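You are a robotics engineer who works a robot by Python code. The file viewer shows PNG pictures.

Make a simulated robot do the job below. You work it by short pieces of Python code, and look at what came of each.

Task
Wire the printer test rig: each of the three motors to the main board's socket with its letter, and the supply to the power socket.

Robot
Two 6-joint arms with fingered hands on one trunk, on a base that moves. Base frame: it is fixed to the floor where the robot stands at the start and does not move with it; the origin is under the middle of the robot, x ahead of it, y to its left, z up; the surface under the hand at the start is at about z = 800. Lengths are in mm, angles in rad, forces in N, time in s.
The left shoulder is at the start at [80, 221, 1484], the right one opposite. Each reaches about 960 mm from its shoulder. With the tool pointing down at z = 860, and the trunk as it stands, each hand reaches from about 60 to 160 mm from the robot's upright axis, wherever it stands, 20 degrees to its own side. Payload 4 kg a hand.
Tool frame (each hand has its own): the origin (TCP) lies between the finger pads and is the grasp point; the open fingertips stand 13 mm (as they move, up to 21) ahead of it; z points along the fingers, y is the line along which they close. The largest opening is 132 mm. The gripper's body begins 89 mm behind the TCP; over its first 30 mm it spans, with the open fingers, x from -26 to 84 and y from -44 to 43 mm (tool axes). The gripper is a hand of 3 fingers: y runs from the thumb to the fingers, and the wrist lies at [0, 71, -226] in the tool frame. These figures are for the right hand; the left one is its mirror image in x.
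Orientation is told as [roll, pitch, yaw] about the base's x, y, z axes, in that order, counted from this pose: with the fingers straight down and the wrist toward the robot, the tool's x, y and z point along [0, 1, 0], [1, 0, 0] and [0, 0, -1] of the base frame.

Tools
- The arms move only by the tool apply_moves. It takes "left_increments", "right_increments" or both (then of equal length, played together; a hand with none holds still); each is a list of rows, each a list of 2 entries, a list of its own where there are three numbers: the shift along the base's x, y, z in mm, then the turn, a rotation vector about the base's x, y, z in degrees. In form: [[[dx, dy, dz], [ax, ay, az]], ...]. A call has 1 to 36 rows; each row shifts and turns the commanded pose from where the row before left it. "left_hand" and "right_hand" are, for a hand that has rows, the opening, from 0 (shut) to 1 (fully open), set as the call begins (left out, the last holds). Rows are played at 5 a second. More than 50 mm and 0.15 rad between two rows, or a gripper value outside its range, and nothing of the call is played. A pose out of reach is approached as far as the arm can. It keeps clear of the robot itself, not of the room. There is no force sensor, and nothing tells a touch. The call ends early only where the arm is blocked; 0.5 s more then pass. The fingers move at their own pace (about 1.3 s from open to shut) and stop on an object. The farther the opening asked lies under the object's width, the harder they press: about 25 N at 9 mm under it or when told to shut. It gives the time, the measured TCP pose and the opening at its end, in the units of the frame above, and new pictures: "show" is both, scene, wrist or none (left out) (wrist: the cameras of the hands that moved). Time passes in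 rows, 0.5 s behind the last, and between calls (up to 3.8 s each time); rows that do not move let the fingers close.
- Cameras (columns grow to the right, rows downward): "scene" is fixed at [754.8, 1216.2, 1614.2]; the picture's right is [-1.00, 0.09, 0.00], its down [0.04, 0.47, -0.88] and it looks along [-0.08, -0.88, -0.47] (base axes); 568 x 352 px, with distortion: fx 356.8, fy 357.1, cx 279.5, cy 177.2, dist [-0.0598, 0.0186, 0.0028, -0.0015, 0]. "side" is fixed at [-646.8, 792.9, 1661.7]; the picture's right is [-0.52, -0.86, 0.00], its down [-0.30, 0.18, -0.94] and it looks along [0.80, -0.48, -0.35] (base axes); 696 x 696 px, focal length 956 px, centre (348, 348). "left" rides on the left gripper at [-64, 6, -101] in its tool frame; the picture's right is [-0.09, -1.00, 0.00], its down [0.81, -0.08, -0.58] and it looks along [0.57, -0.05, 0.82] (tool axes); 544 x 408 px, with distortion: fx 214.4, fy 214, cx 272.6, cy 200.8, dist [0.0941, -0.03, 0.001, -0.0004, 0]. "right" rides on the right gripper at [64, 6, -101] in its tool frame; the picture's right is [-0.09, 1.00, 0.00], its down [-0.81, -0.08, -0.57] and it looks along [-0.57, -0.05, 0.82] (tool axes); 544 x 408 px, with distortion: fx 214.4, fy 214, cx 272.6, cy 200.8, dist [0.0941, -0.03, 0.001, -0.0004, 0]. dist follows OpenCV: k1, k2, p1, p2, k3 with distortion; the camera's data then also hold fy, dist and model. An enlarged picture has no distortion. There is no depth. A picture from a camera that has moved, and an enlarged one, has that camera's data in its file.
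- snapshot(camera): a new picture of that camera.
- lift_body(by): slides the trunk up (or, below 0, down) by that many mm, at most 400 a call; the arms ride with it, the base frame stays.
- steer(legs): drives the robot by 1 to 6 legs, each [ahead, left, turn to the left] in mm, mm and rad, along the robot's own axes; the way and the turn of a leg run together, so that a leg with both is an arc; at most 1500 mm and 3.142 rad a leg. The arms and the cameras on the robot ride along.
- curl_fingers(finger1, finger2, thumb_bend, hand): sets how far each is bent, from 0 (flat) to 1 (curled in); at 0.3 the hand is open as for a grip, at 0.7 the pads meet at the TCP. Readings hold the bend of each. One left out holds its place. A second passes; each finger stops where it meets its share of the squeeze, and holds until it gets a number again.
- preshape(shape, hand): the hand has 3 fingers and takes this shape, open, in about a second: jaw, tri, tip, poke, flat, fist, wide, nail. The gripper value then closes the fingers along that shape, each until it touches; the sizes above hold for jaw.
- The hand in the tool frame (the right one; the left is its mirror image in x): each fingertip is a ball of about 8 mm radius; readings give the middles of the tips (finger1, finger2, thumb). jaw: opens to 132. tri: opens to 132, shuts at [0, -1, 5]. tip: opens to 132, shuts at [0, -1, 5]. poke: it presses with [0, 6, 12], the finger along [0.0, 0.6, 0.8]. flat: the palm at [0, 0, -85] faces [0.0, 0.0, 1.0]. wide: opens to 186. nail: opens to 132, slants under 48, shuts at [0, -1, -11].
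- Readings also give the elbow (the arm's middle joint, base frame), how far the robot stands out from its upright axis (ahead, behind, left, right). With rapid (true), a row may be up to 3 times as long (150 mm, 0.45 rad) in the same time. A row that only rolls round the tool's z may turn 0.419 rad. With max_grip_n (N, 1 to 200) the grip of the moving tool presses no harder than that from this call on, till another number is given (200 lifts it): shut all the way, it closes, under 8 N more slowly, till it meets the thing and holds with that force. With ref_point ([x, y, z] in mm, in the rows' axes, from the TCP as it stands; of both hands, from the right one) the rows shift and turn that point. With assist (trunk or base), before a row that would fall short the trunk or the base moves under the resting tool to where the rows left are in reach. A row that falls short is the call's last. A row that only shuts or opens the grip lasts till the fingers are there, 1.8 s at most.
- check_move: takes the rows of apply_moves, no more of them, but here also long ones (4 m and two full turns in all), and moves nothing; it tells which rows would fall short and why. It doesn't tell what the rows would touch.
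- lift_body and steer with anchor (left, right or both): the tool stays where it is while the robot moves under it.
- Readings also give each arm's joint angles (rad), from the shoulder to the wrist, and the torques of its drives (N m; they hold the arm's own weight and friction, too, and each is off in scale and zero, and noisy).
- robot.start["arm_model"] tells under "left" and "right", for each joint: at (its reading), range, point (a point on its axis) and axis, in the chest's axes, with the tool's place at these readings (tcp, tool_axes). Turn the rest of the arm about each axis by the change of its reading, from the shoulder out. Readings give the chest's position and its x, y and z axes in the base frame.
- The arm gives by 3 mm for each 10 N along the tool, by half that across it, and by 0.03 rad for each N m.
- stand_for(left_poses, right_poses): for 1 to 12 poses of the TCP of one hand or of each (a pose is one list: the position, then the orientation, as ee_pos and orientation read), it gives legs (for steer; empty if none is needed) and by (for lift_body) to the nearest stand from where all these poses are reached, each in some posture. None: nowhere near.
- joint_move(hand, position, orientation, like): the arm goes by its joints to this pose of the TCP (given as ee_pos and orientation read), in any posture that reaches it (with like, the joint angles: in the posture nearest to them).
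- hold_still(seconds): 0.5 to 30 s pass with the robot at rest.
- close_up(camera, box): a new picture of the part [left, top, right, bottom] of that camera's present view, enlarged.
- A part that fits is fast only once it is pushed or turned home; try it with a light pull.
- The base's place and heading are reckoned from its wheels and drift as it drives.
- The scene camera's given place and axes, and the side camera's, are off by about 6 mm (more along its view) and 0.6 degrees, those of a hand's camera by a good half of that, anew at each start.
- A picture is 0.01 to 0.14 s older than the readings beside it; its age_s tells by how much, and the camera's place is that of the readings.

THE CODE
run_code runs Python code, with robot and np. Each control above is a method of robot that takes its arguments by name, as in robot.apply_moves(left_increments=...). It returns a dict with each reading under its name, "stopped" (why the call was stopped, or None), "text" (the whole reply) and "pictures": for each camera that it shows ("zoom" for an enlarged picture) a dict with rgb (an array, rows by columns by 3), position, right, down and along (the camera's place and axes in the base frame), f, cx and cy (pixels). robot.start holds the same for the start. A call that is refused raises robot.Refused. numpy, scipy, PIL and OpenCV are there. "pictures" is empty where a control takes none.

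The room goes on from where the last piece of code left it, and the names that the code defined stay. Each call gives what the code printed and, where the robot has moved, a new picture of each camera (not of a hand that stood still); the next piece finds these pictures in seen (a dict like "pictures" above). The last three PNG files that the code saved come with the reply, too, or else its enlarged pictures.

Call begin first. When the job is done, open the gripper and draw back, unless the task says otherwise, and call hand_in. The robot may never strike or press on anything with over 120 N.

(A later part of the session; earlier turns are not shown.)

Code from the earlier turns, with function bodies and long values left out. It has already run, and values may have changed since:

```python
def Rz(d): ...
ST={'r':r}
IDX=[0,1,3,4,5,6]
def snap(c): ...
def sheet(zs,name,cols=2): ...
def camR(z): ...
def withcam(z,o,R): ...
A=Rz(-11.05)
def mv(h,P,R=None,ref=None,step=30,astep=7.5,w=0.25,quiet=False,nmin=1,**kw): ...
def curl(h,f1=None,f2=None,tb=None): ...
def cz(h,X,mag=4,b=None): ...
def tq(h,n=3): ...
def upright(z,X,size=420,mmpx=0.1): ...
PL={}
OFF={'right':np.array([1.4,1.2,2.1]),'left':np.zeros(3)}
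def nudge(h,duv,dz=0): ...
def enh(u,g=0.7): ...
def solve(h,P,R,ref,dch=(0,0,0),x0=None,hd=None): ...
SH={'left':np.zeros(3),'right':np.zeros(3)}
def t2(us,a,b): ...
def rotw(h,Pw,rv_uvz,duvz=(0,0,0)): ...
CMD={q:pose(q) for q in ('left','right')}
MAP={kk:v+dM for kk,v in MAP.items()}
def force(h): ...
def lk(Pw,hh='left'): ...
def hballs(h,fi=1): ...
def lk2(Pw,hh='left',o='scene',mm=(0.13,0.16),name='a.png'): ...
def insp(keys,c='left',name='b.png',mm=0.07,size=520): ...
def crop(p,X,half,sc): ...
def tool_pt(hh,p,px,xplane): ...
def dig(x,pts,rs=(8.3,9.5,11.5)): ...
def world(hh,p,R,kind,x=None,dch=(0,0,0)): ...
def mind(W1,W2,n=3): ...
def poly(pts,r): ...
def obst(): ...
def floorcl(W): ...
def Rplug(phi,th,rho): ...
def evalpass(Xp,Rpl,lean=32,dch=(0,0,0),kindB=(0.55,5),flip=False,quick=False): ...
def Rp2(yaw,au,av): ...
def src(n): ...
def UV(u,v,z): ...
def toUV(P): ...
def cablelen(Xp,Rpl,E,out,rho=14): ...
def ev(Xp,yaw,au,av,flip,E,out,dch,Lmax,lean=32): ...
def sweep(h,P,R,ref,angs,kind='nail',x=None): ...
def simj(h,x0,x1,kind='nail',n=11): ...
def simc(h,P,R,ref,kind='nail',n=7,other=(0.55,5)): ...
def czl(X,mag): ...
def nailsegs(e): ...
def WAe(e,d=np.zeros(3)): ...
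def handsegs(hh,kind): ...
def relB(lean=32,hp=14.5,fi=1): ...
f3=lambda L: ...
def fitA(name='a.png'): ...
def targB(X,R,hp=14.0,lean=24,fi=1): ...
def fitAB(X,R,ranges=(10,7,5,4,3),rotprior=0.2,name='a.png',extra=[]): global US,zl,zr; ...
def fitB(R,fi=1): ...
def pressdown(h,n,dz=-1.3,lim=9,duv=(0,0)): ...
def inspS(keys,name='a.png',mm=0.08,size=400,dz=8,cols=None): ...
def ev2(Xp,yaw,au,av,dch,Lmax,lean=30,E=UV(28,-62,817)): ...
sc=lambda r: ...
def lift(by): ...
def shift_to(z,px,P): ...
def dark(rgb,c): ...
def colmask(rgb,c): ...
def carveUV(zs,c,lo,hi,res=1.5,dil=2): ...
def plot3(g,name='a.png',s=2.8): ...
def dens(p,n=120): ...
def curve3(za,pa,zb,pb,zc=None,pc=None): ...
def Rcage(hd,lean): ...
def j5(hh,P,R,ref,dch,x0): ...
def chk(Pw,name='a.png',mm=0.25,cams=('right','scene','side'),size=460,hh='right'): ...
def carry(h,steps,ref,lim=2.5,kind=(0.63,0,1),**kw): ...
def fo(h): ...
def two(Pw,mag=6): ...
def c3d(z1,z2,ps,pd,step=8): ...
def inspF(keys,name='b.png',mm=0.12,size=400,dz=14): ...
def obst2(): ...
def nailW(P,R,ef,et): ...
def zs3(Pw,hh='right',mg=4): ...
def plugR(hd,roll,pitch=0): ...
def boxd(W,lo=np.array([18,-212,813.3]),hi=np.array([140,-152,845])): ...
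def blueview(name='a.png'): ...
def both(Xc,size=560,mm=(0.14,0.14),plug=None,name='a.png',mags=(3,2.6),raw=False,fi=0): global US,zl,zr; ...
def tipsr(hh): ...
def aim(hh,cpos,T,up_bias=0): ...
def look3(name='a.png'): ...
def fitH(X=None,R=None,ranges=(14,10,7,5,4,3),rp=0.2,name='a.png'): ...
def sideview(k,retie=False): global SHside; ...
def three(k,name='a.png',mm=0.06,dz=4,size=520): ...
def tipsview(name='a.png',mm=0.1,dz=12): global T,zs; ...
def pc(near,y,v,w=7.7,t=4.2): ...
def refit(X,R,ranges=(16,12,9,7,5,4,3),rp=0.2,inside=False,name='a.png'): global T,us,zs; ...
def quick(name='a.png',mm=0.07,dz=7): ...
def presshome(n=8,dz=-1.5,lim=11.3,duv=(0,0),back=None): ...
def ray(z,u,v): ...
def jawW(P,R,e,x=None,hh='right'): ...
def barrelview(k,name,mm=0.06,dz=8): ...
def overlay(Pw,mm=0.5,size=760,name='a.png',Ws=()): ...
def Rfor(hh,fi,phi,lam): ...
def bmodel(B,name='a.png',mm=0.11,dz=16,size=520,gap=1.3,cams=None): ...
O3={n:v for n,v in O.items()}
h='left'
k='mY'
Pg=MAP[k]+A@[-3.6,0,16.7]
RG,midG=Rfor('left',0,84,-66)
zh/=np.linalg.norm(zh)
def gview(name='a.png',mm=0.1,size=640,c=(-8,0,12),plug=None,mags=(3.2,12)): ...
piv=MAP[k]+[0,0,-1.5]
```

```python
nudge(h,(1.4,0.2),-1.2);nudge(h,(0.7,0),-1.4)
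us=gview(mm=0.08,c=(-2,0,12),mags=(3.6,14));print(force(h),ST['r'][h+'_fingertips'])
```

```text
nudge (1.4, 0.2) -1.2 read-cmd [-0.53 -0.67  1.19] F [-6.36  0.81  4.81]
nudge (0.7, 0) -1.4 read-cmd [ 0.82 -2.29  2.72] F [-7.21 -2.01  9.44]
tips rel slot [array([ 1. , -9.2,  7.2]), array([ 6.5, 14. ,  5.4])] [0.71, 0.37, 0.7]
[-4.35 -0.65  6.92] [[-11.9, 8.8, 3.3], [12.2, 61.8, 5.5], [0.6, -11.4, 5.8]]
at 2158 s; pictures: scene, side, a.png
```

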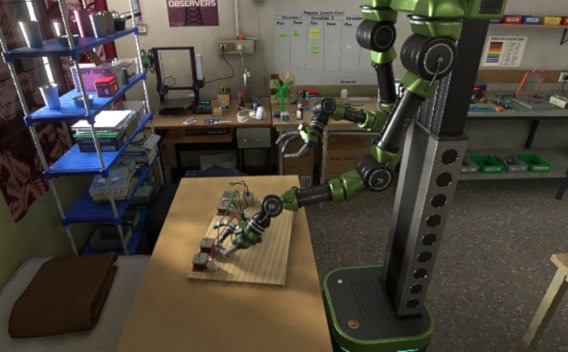

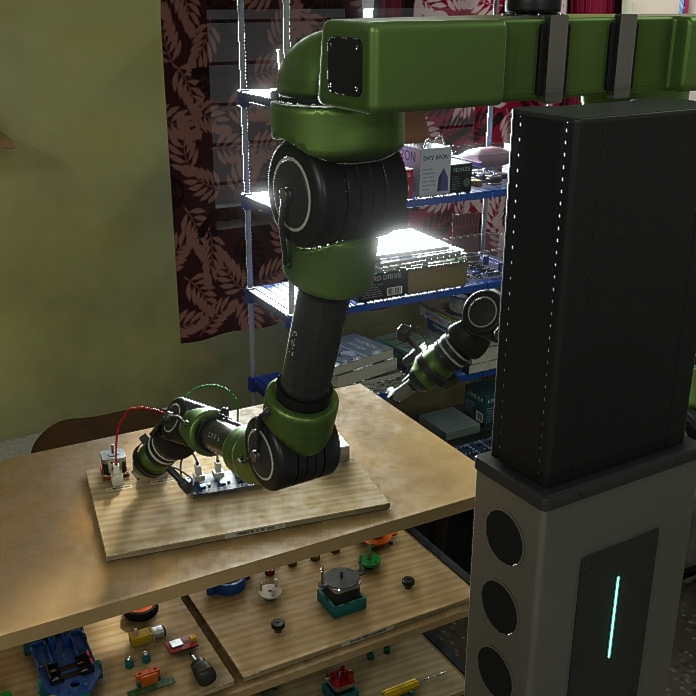

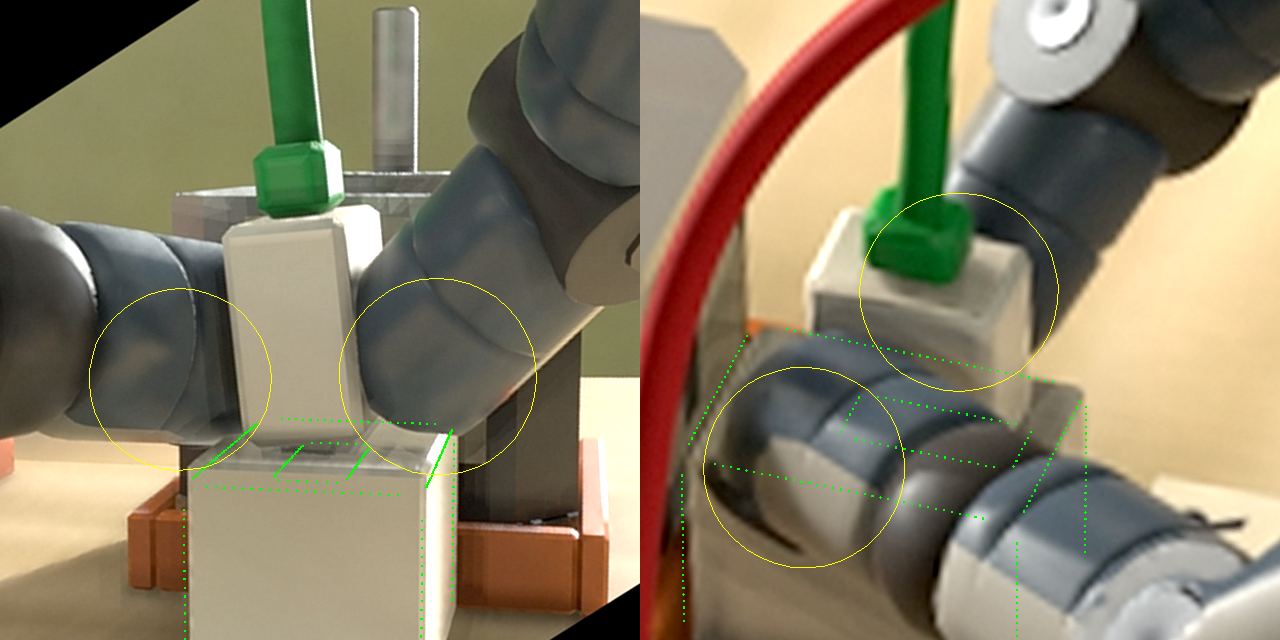

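```python
nudge(h,(-0.3,-0.8),2.0)
curl('left',f1=0.645,tb=0.66)
nudge(h,(-1.5,0.5),5.0)
us=gview(mm=0.08,c=(-2,0,12),mags=(3.6,14));print(force(h),ST['r'][h+'_fingertips'])
```

```text
nudge (-0.3, -0.8) 2.0 read-cmd [ 0.24 -0.64  0.8 ] F [-6.15 -1.01  5.51]
left tips [[-12.4, 18.4, 5.1], [12.2, 61.8, 5.5], [0.1, -15.8, 4.4]] [0.64, 0.37, 0.66]
nudge (-1.5, 0.5) 5.0 read-cmd [-0.62 -1.59 -0.31] F [-0.64 -0.47  0.31]
tips rel slot [array([  1.9, -18.3,  17.5]), array([ 2.6, 17.5, 10.7])] [0.64, 0.37, 0.66]
[-2.72 -0.85  1.66] [[-12.4, 18.4, 5.1], [12.2, 61.8, 5.5], [0.1, -15.8, 4.4]]
at 2161 s; pictures: scene, left, side, a.png
```

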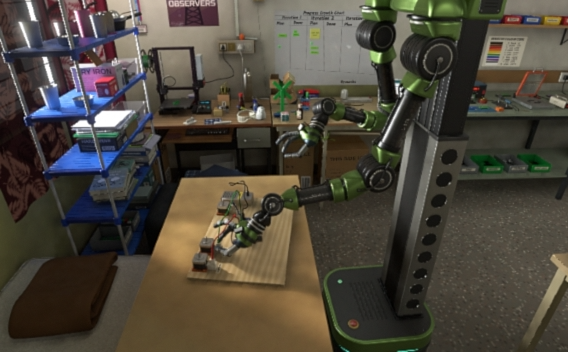

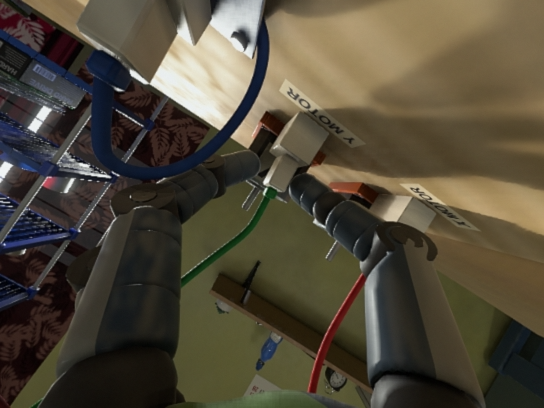

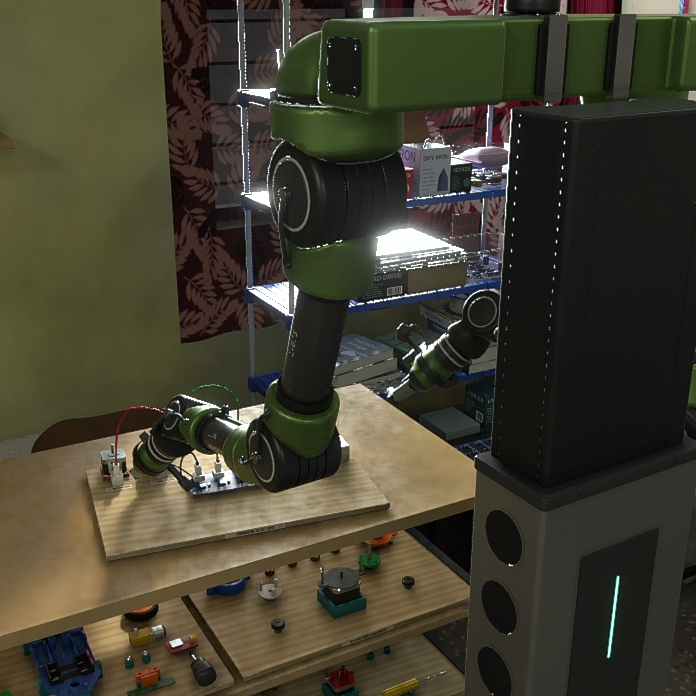

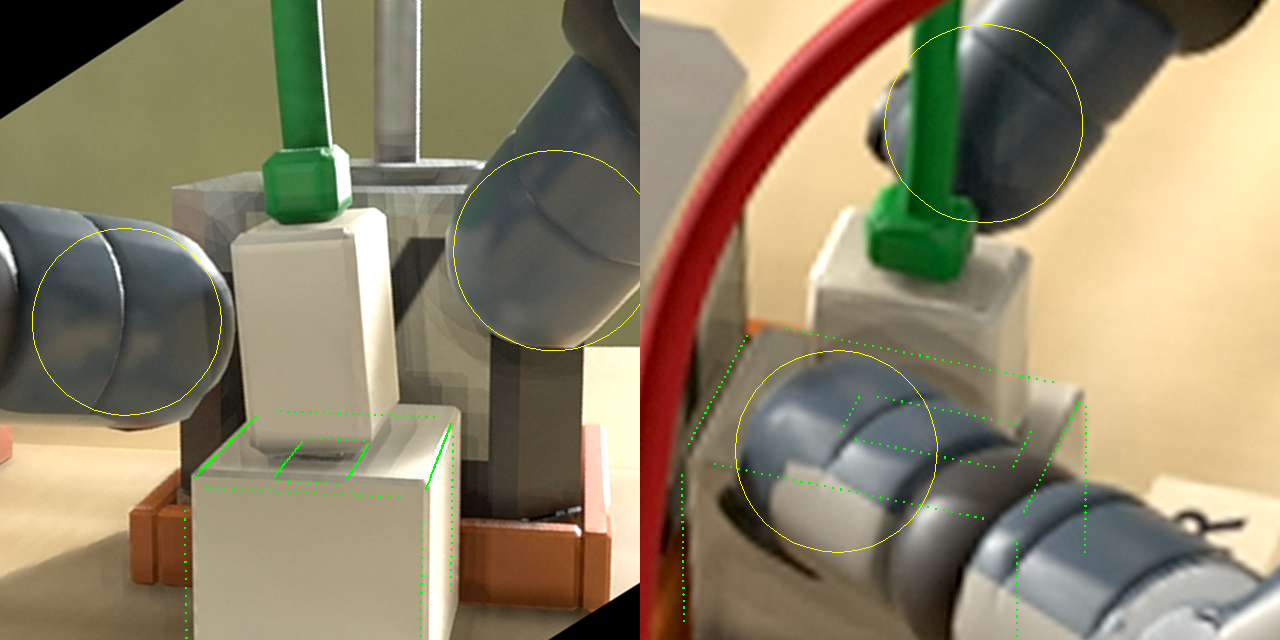

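```python
OFF['left']=OFF['left']+A@[-0.6,0.6,-0.6];SH['left']=SH['left']+A@[0,0.6,-0.7]
mid2=np.array([-5.8,2.6,3.4]);R2=Rz(3.0)@CMD[h][1]
mv('left',MAP[k]+A@[-0.3,1.0,15.0]-OFF['left'],R2,ref=mid2,step=3,astep=1.5,w=0)
curl('left',f1=0.668,tb=0.685)
us=gview(mm=0.08,c=(-2,0,12),mags=(3.6,14));PL['t0']=tq(h,2)
```

```text
left pinch [876.17 269.21 853.24] read-cmd [ 0.09 -1.6  -0.78] q [0.016, 0.187, 0.0, 1.229, -0.564, -0.768, -0.707]
left tips [[-12.3, 14.4, 4.4], [12.2, 61.8, 5.5], [-0.4, -12.5, 3.9]] [0.66, 0.37, 0.68]
tips rel slot [array([ -0.3, -12.5,  15.4]), array([-0.1, 16.7, 11.5])] [0.66, 0.37, 0.68]
at 2164 s; pictures: scene, left, side, a.png
```

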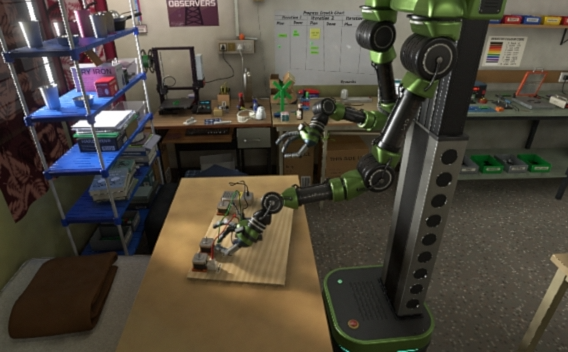

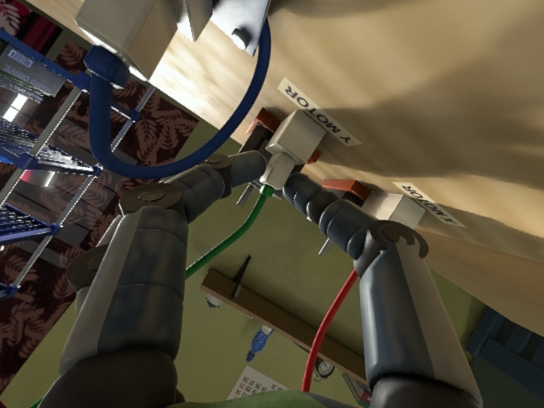

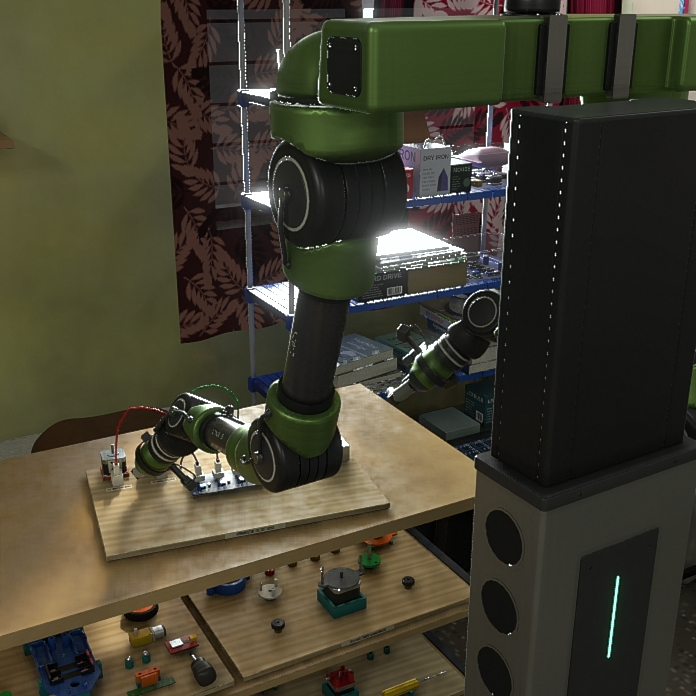

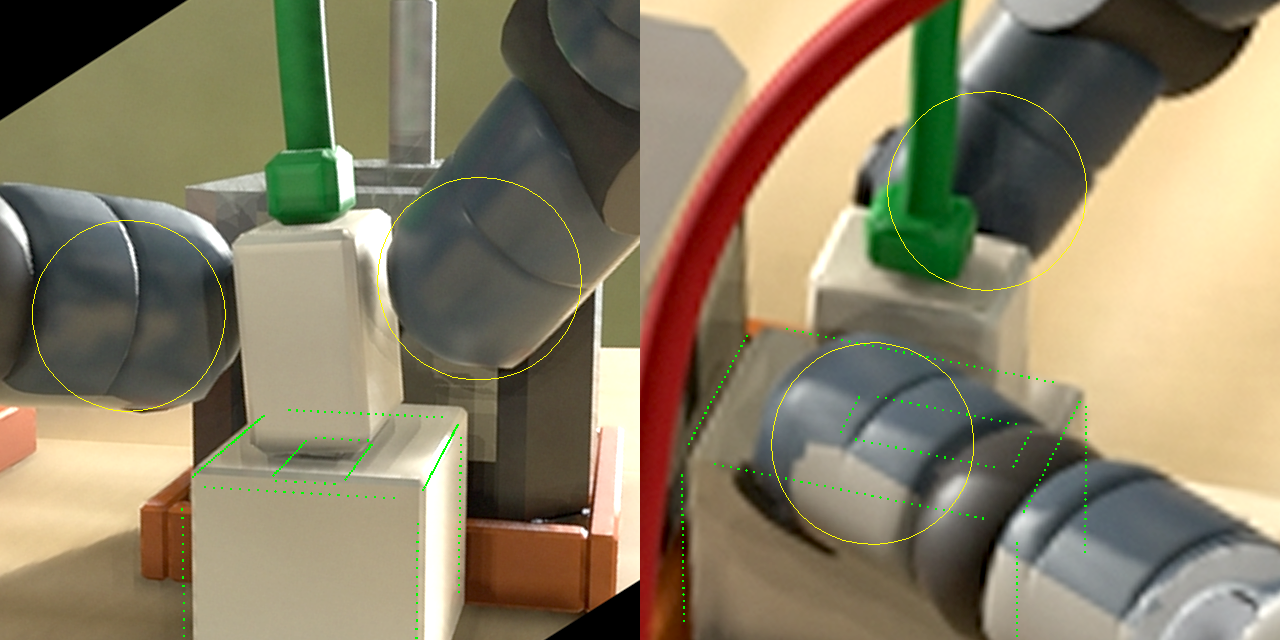

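```python
nudge(h,(-0.7,0),0)
curl('left',f1=0.745,tb=0.719)
nudge(h,(0,-0.4),-1.5);nudge(h,(0,0),-1.5)
us=gview(mm=0.08,c=(-2,0,12),mags=(3.6,14));print(force(h),ST['r'][h+'_fingertips'])
```

```text
nudge (-0.7, 0) 0 read-cmd [-1.3  -0.69 -0.12] F [ 2.03  0.21 -1.43]
left tips [[-12.1, 9.4, 4.2], [12.2, 61.8, 5.5], [0.5, -7.4, 4.0]] [0.69, 0.37, 0.7]
nudge (0, -0.4) -1.5 read-cmd [ 0.2  -0.71  1.49] F [-1.53 -0.65  2.07]
nudge (0, 0) -1.5 read-cmd [ 0.18 -0.6   2.6 ] F [-1.96 -0.96  4.02]
tips rel slot [array([-2. , -9.8, 11.5]), array([ 0.8, 11.8, 11.5])] [0.69, 0.37, 0.7]
[0.93 0.28 2.3 ] [[-11.9, 11.1, 3.7], [12.2, 61.8, 5.5], [0.3, -7.0, 4.2]]
at 2168 s; pictures: scene, left, side, a.png
```

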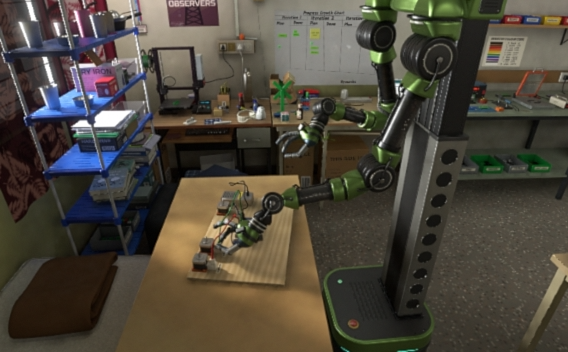

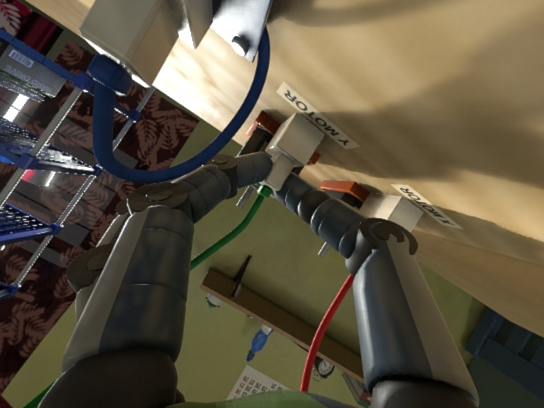

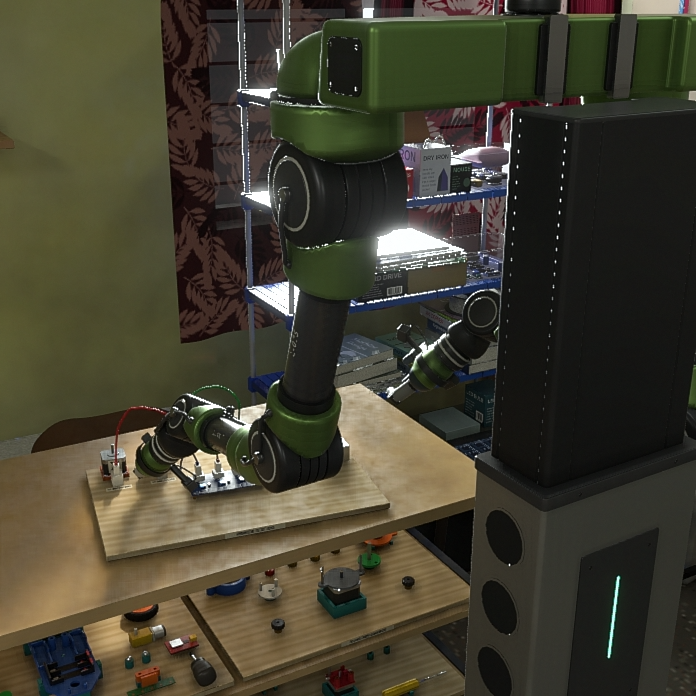

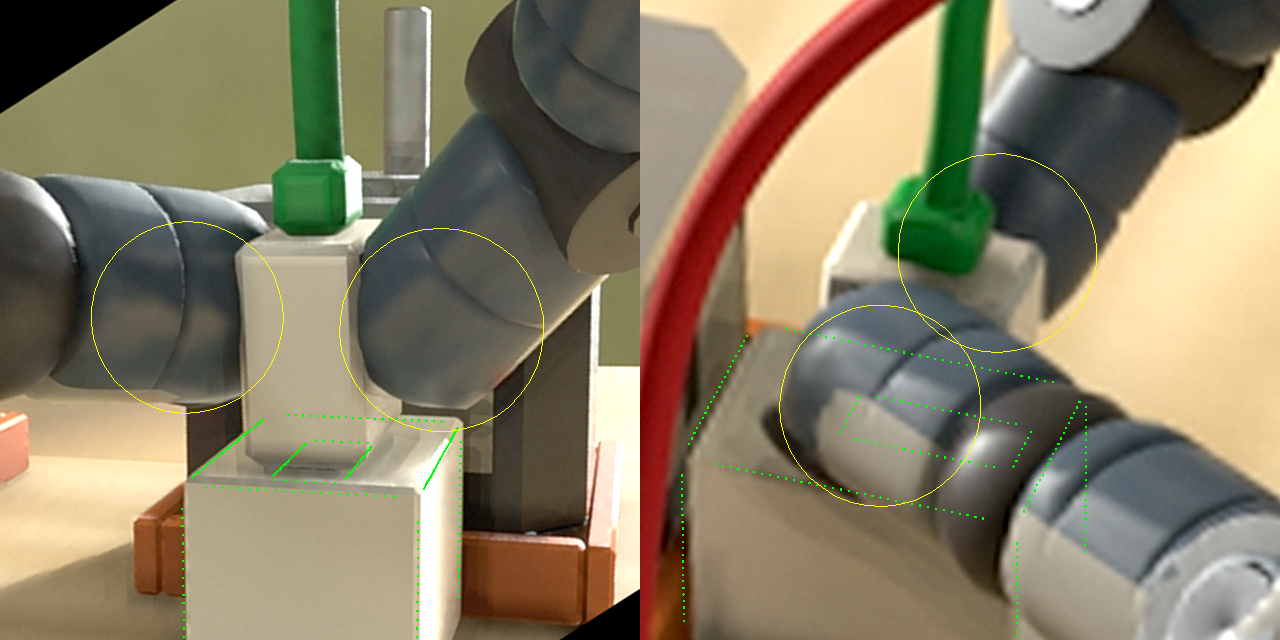

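```python
nudge(h,(0.4,-0.3),-1.6);nudge(h,(0,0),-1.6)
us=gview(mm=0.08,c=(-2,0,12),mags=(3.6,14));print(force(h),ST['r'][h+'_fingertips'])
```

```text
nudge (0.4, -0.3) -1.6 read-cmd [ 0.39 -0.81  2.5 ] F [3.6  1.71 2.43]
nudge (0, 0) -1.6 read-cmd [ 1.05 -1.07  3.52] F [ 0.91 -2.18  7.04]
tips rel slot [array([-2.9, -8.1,  7.5]), array([-0.2, 14.1,  7.1])] [0.7, 0.37, 0.7]
[ 1.44 -0.81  5.11] [[-12.1, 8.8, 2.8], [12.2, 61.8, 5.5], [0.1, -10.0, 3.4]]
at 2171 s; pictures: scene, side, a.png
```

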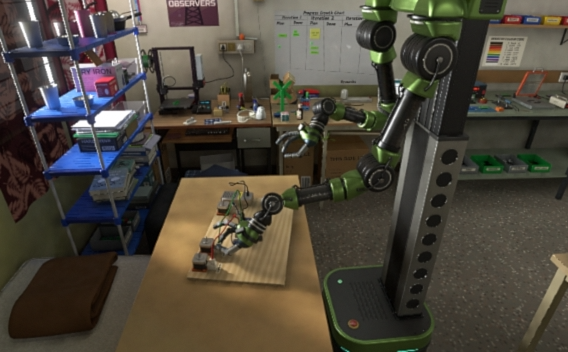

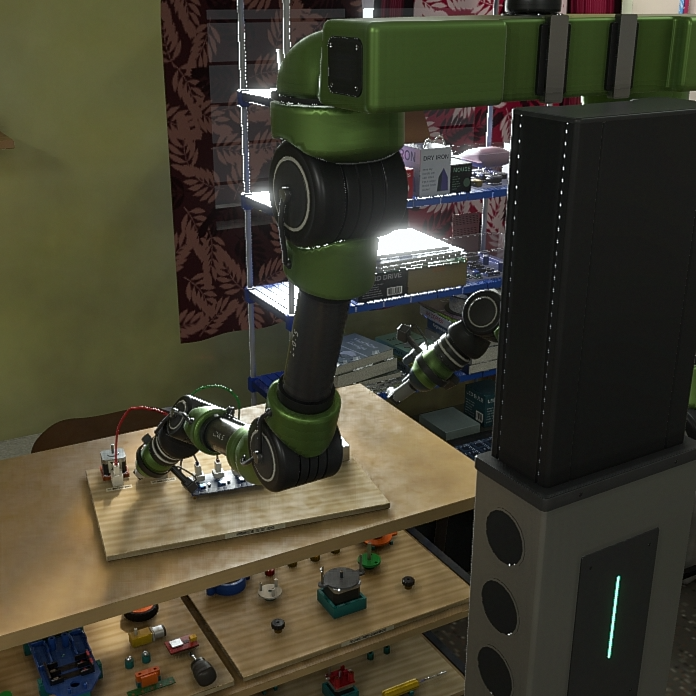

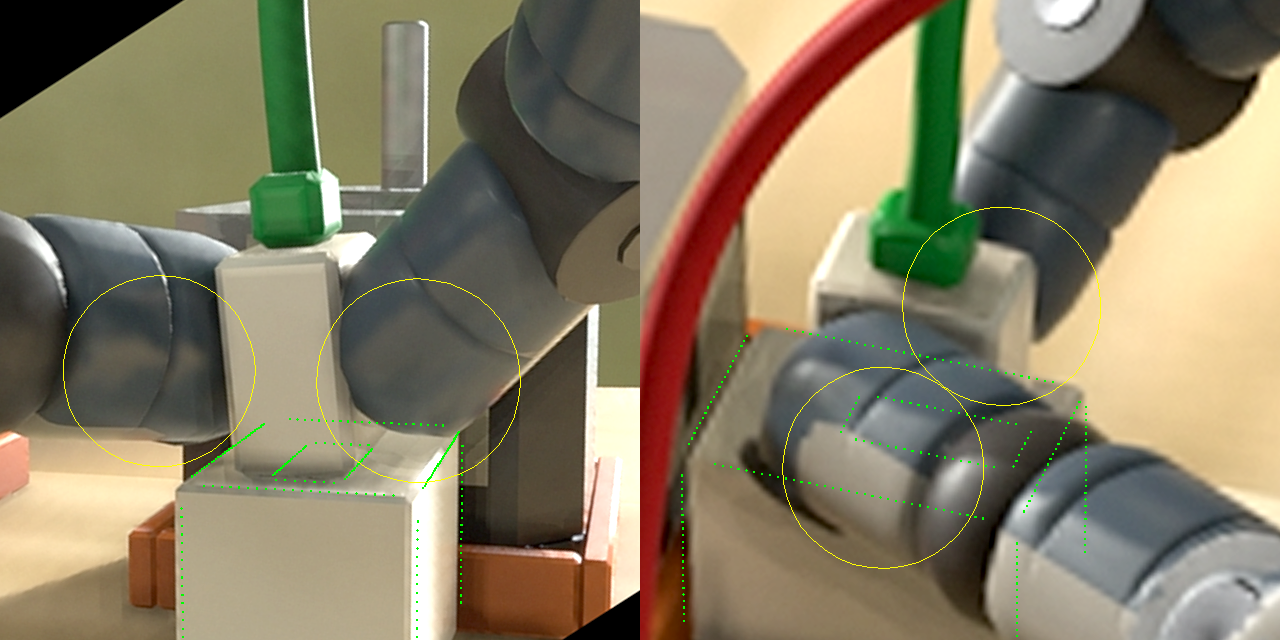

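```python
nudge(h,(0,-1.3),-0.4)
us=gview(mm=0.08,c=(-2,0,12),mags=(3.6,14));print(force(h),ST['r'][h+'_fingertips'])
```

```text
nudge (0, -1.3) -0.4 read-cmd [1.04 0.32 3.9 ] F [5.33 1.19 1.84]
tips rel slot [array([-2. , -9.8,  7.8]), array([ 1.4, 10.4,  8.1])] [0.69, 0.37, 0.7]
[2.11 1.22 4.24] [[-11.3, 9.6, 3.3], [12.2, 61.8, 5.5], [0.7, -7.0, 4.2]]
at 2172 s; pictures: scene, side, a.png
```

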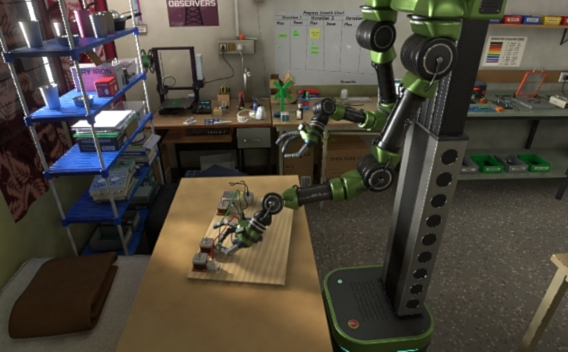

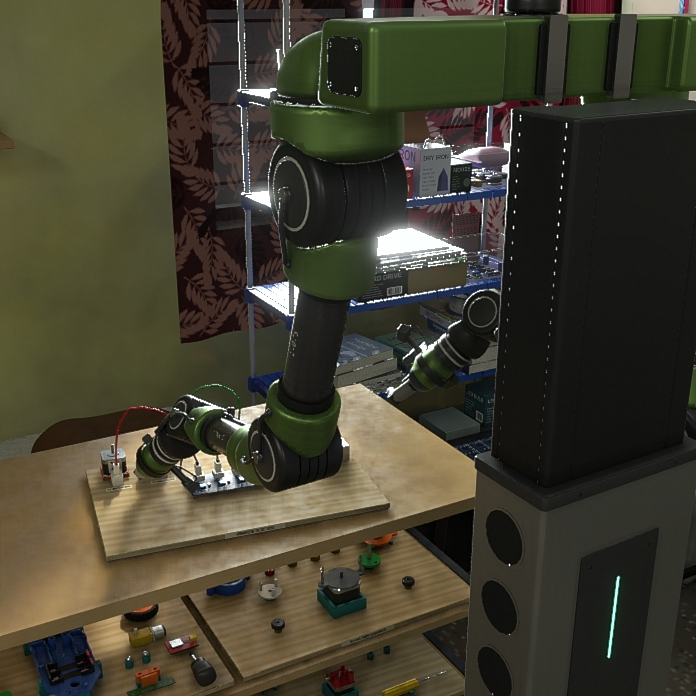

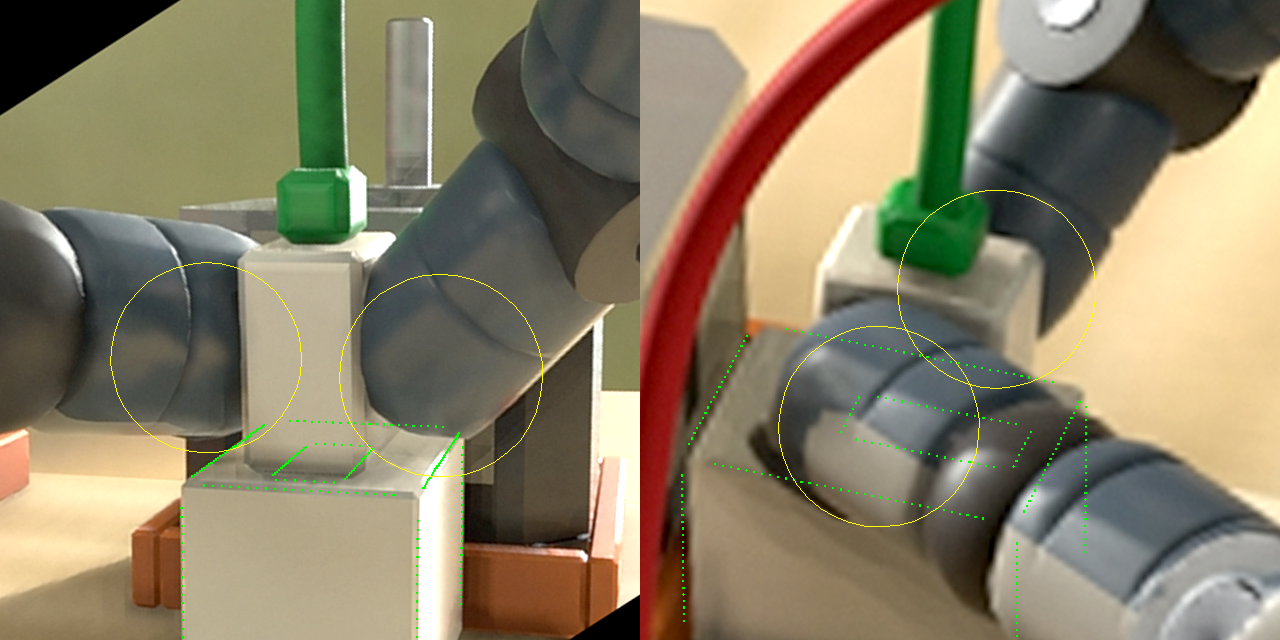

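```python
nudge(h,(0,-0.6),-1.4)
nudge(h,(0,0),3.6)
curl('left',f1=0.635,tb=0.655)
nudge(h,(-2,0.5),4.0)
us=gview(mm=0.06,c=(0,0,9),mags=(4.5,16));print(force(h),ST['r'][h+'_fingertips'])
```

```text
nudge (0, -0.6) -1.4 read-cmd [ 1.25 -1.25  4.54] F [4.29 0.57 7.51]
nudge (0, 0) 3.6 read-cmd [ 0.89 -0.42  1.62] F [2.93 0.04 2.65]
left tips [[-11.5, 20.0, 5.0], [12.2, 61.8, 5.5], [-0.3, -18.3, 3.9]] [0.63, 0.37, 0.64]
nudge (-2, 0.5) 4.0 read-cmd [-1.66 -2.05  0.28] F [ 3.1   0.66 -2.16]
tips rel slot [array([ -0.7, -19.1,  17.9]), array([-3.5, 19.6,  8.4])] [0.63, 0.37, 0.64]
[ 0.96  0.17 -0.94] [[-11.5, 20.0, 5.0], [12.2, 61.8, 5.5], [-0.3, -18.3, 3.9]]
at 2176 s; pictures: scene, left, side, a.png
```

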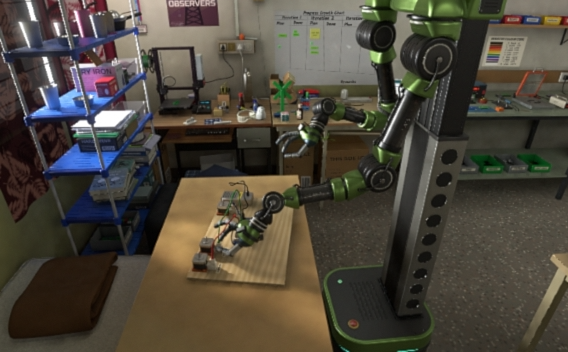

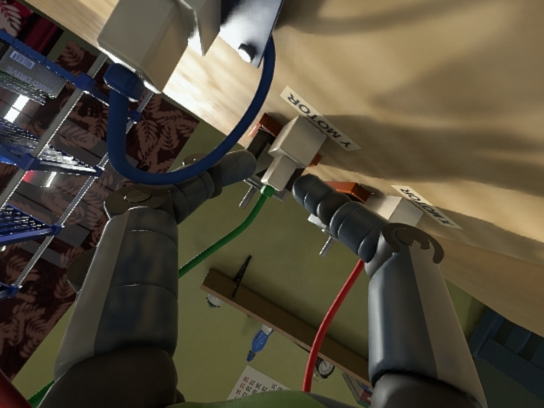

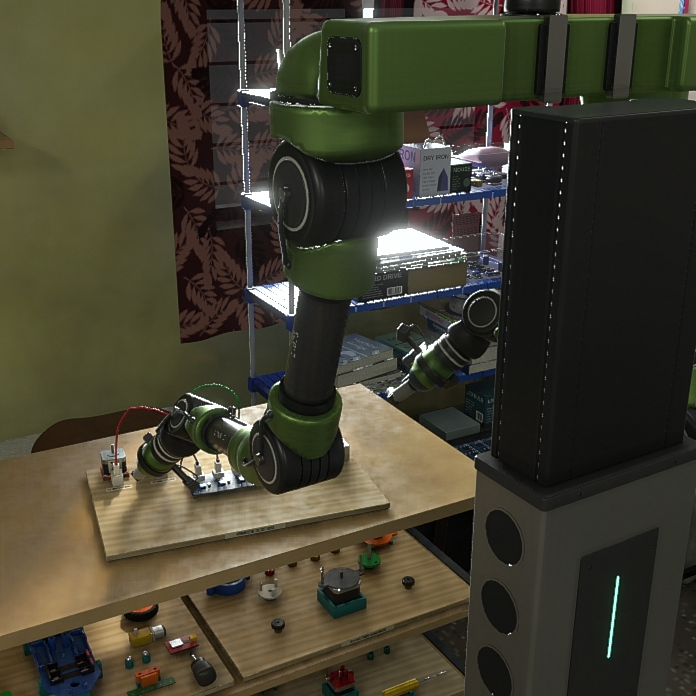

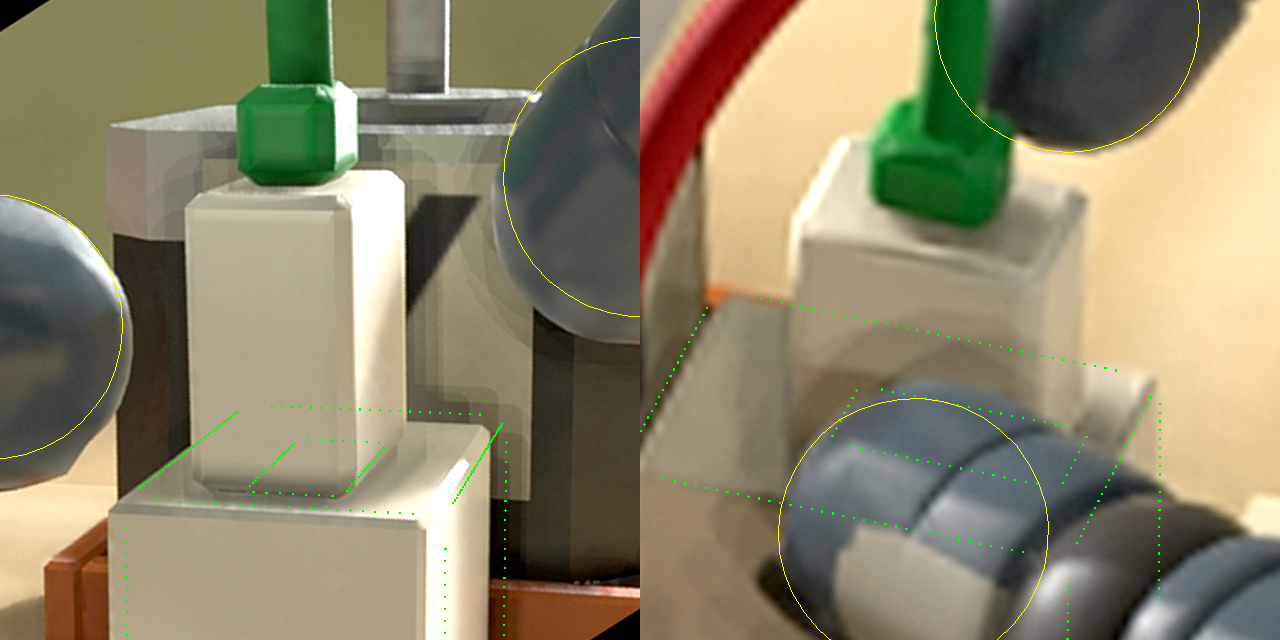

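```python
mv('left',Pg-zh*6-OFF['left'],RG,ref=midG,step=4,astep=2,w=0,quiet=True)
mv('left',Pg-zh*30+[0,0,3]-OFF['left'],RG,ref=midG,step=7,w=0,quiet=True)
mv('left',Pg-zh*60+[0,0,7]-OFF['left'],RG,ref=midG,step=10,w=0,quiet=True)
mv('left',Pg-zh*100+[0,0,12]-OFF['left'],RG,ref=midG,step=12)
def inspH(keys,name='b.png',c='left',mm=0.06,size=480,cols=3,dz=8):
    out=[]
    for kk in keys:
        try:
            dd=np.linalg.norm(snap(c)['position']-MAP[kk]);z=cz(c,MAP[kk]+[0,0,dz]-SH[c],min(8,dd*408/214/(size*mm)/1.5));z=withcam(z,z['position']+SH[c],camR(z));out.append(enh(upright(z,MAP[kk]+[0,0,dz],size,mm),0.8))
        except Exception as e: print(kk,e)
    sheet(out,name,cols)
inspS(['mX','mY','mZ','bZ','bX','bY'],'a.png',cols=3,size=480,mm=0.075,dz=10)
inspH(['mX','mY','bZ','bX','bY'],mm=0.075)
```

```text
left pinch [776.62 300.87 868.8 ] read-cmd [-1.02 -0.55 -0.47] q [0.152, -0.119, 0.0, 1.559, -0.415, -0.602, -0.902]
at 2181 s; pictures: scene, left, side, a.png, b.png
```

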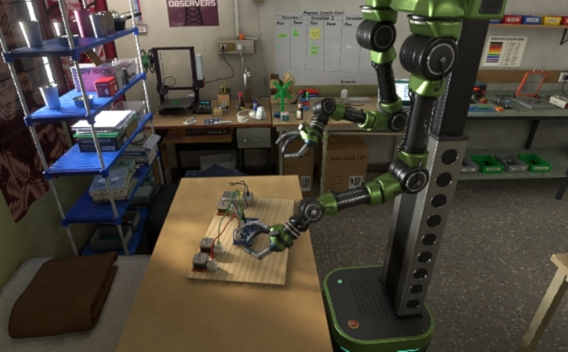

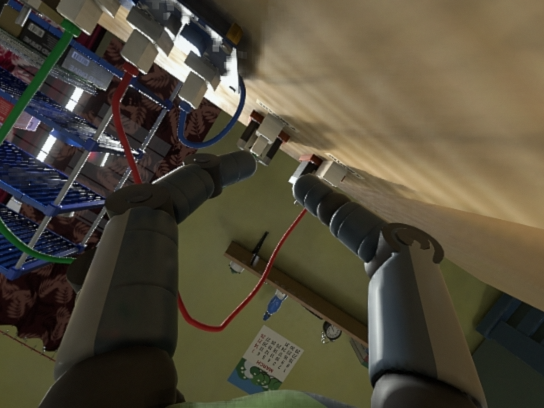

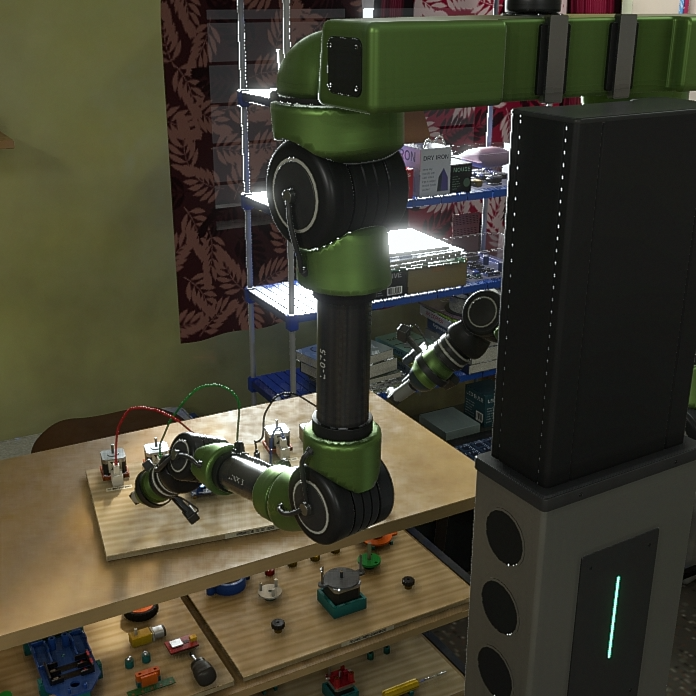

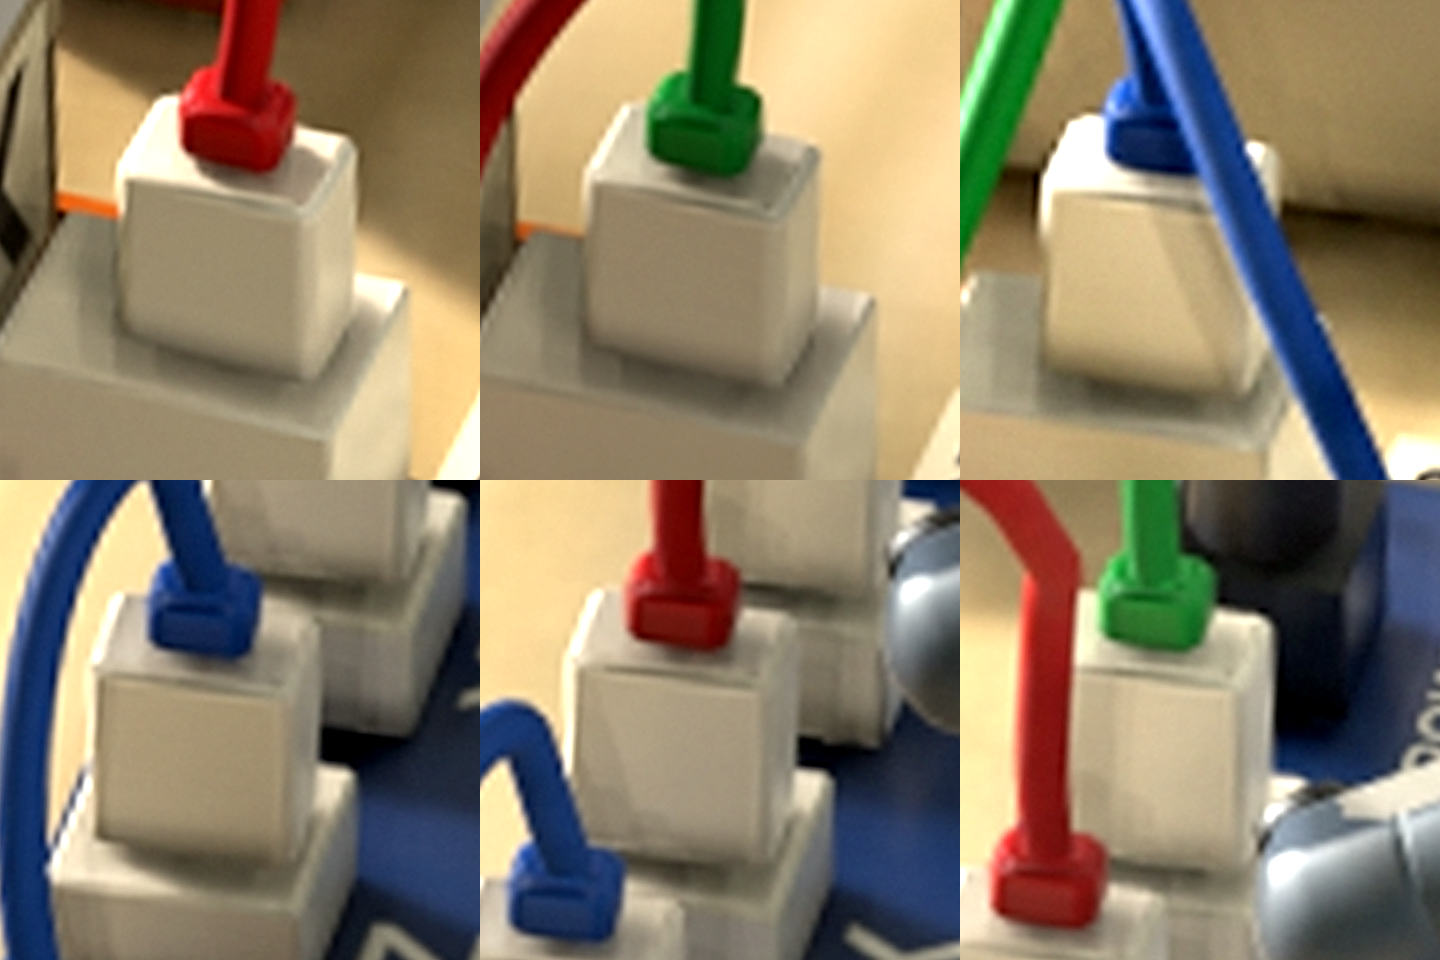

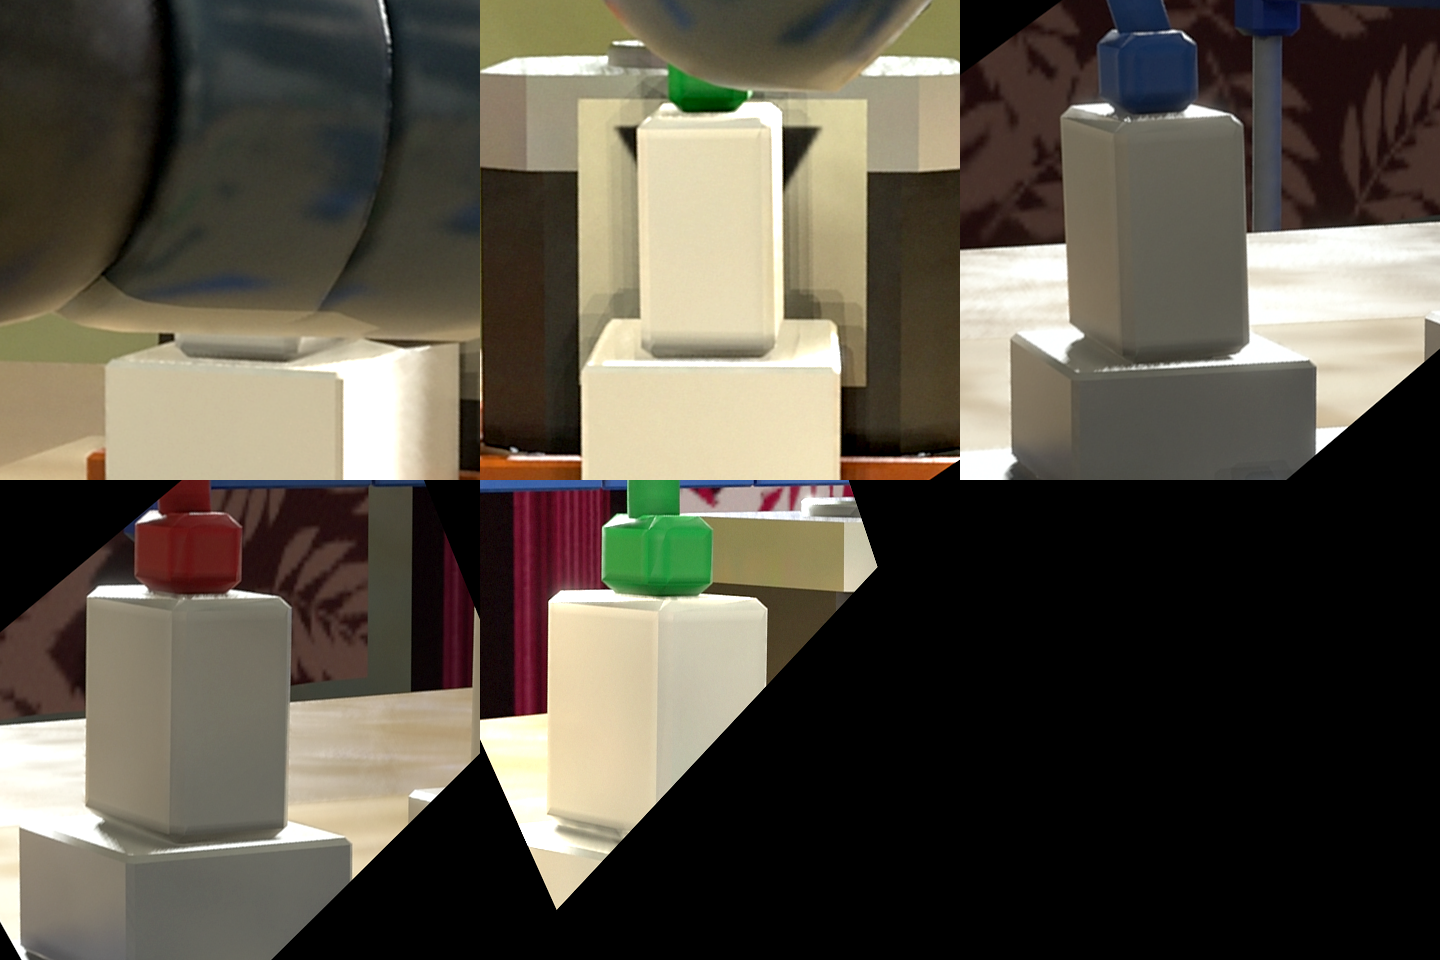

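```python
def lowpose(v,u=-62,z=862): return UV(u,v,z)
x=None
for v in (150,215,60,-10,-80,-150):
    x=solve('left',lowpose(v),RG,midG,x0=x)
    if x is None: print(v,None);break
    W=world('left',lowpose(v)-RG@midG,RG,(0.38,6,0),x);WL=world('right',*CMD['right'],(0.45,6,1),np.array(ST['r']['right_joint angles'])[IDX]);print(v,x.round(2),mind(W,O3,1),floorcl(W),mind(W,WL,1))
mv('left',lowpose(150),RG,ref=midG,step=15,quiet=True);mv('left',lowpose(222),RG,ref=midG,step=20)
inspH(['mX','mY'],'a.png',mm=0.055,size=600,cols=2)
```

```text
150 [ 0.23 -0.2   1.63 -0.31 -0.56 -1.04] [(np.float64(63.6), 'f1', 'pcb')] (np.float64(35.2), 'th') [(np.float64(296.5), 'fore', 'palm')]
215 [ 0.41 -0.12  1.55 -0.04 -0.53 -1.38] [(np.float64(90.1), 'f2', 'red')] (np.float64(35.2), 'th') [(np.float64(320.2), 'fore', 'palm')]
60 [-0.08 -0.26  1.68 -0.65 -0.7  -0.57] [(np.float64(46.0), 'th', 'pcb')] (np.float64(35.2), 'th') [(np.float64(214.3), 'wrist', 'th')]
-10 [-0.33 -0.26  1.68 -0.8  -0.87 -0.3 ] [(np.float64(45.9), 'th', 'pcb')] (np.float64(35.2), 'th') [(np.float64(149.9), 'wrist', 'th')]
-80 [-0.57 -0.21  1.64 -0.87 -1.05 -0.11] [(np.float64(45.9), 'th', 'pcb')] (np.float64(35.2), 'th') [(np.float64(90.4), 'wrist', 'th')]
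-150 [-0.77 -0.13  1.56 -0.9  -1.21  0.02] [(np.float64(74.2), 'f2', 'supbarrel')] (np.float64(35.2), 'th') [(np.float64(41.1), 'wrist', 'th')]
left pinch [750.85 386.8  870.78] read-cmd [-0.92 -1.13  0.63] q [0.428, -0.124, 0.0, 1.569, -0.028, -0.546, -1.403]
at 2184 s; pictures: scene, left, side, a.png
```

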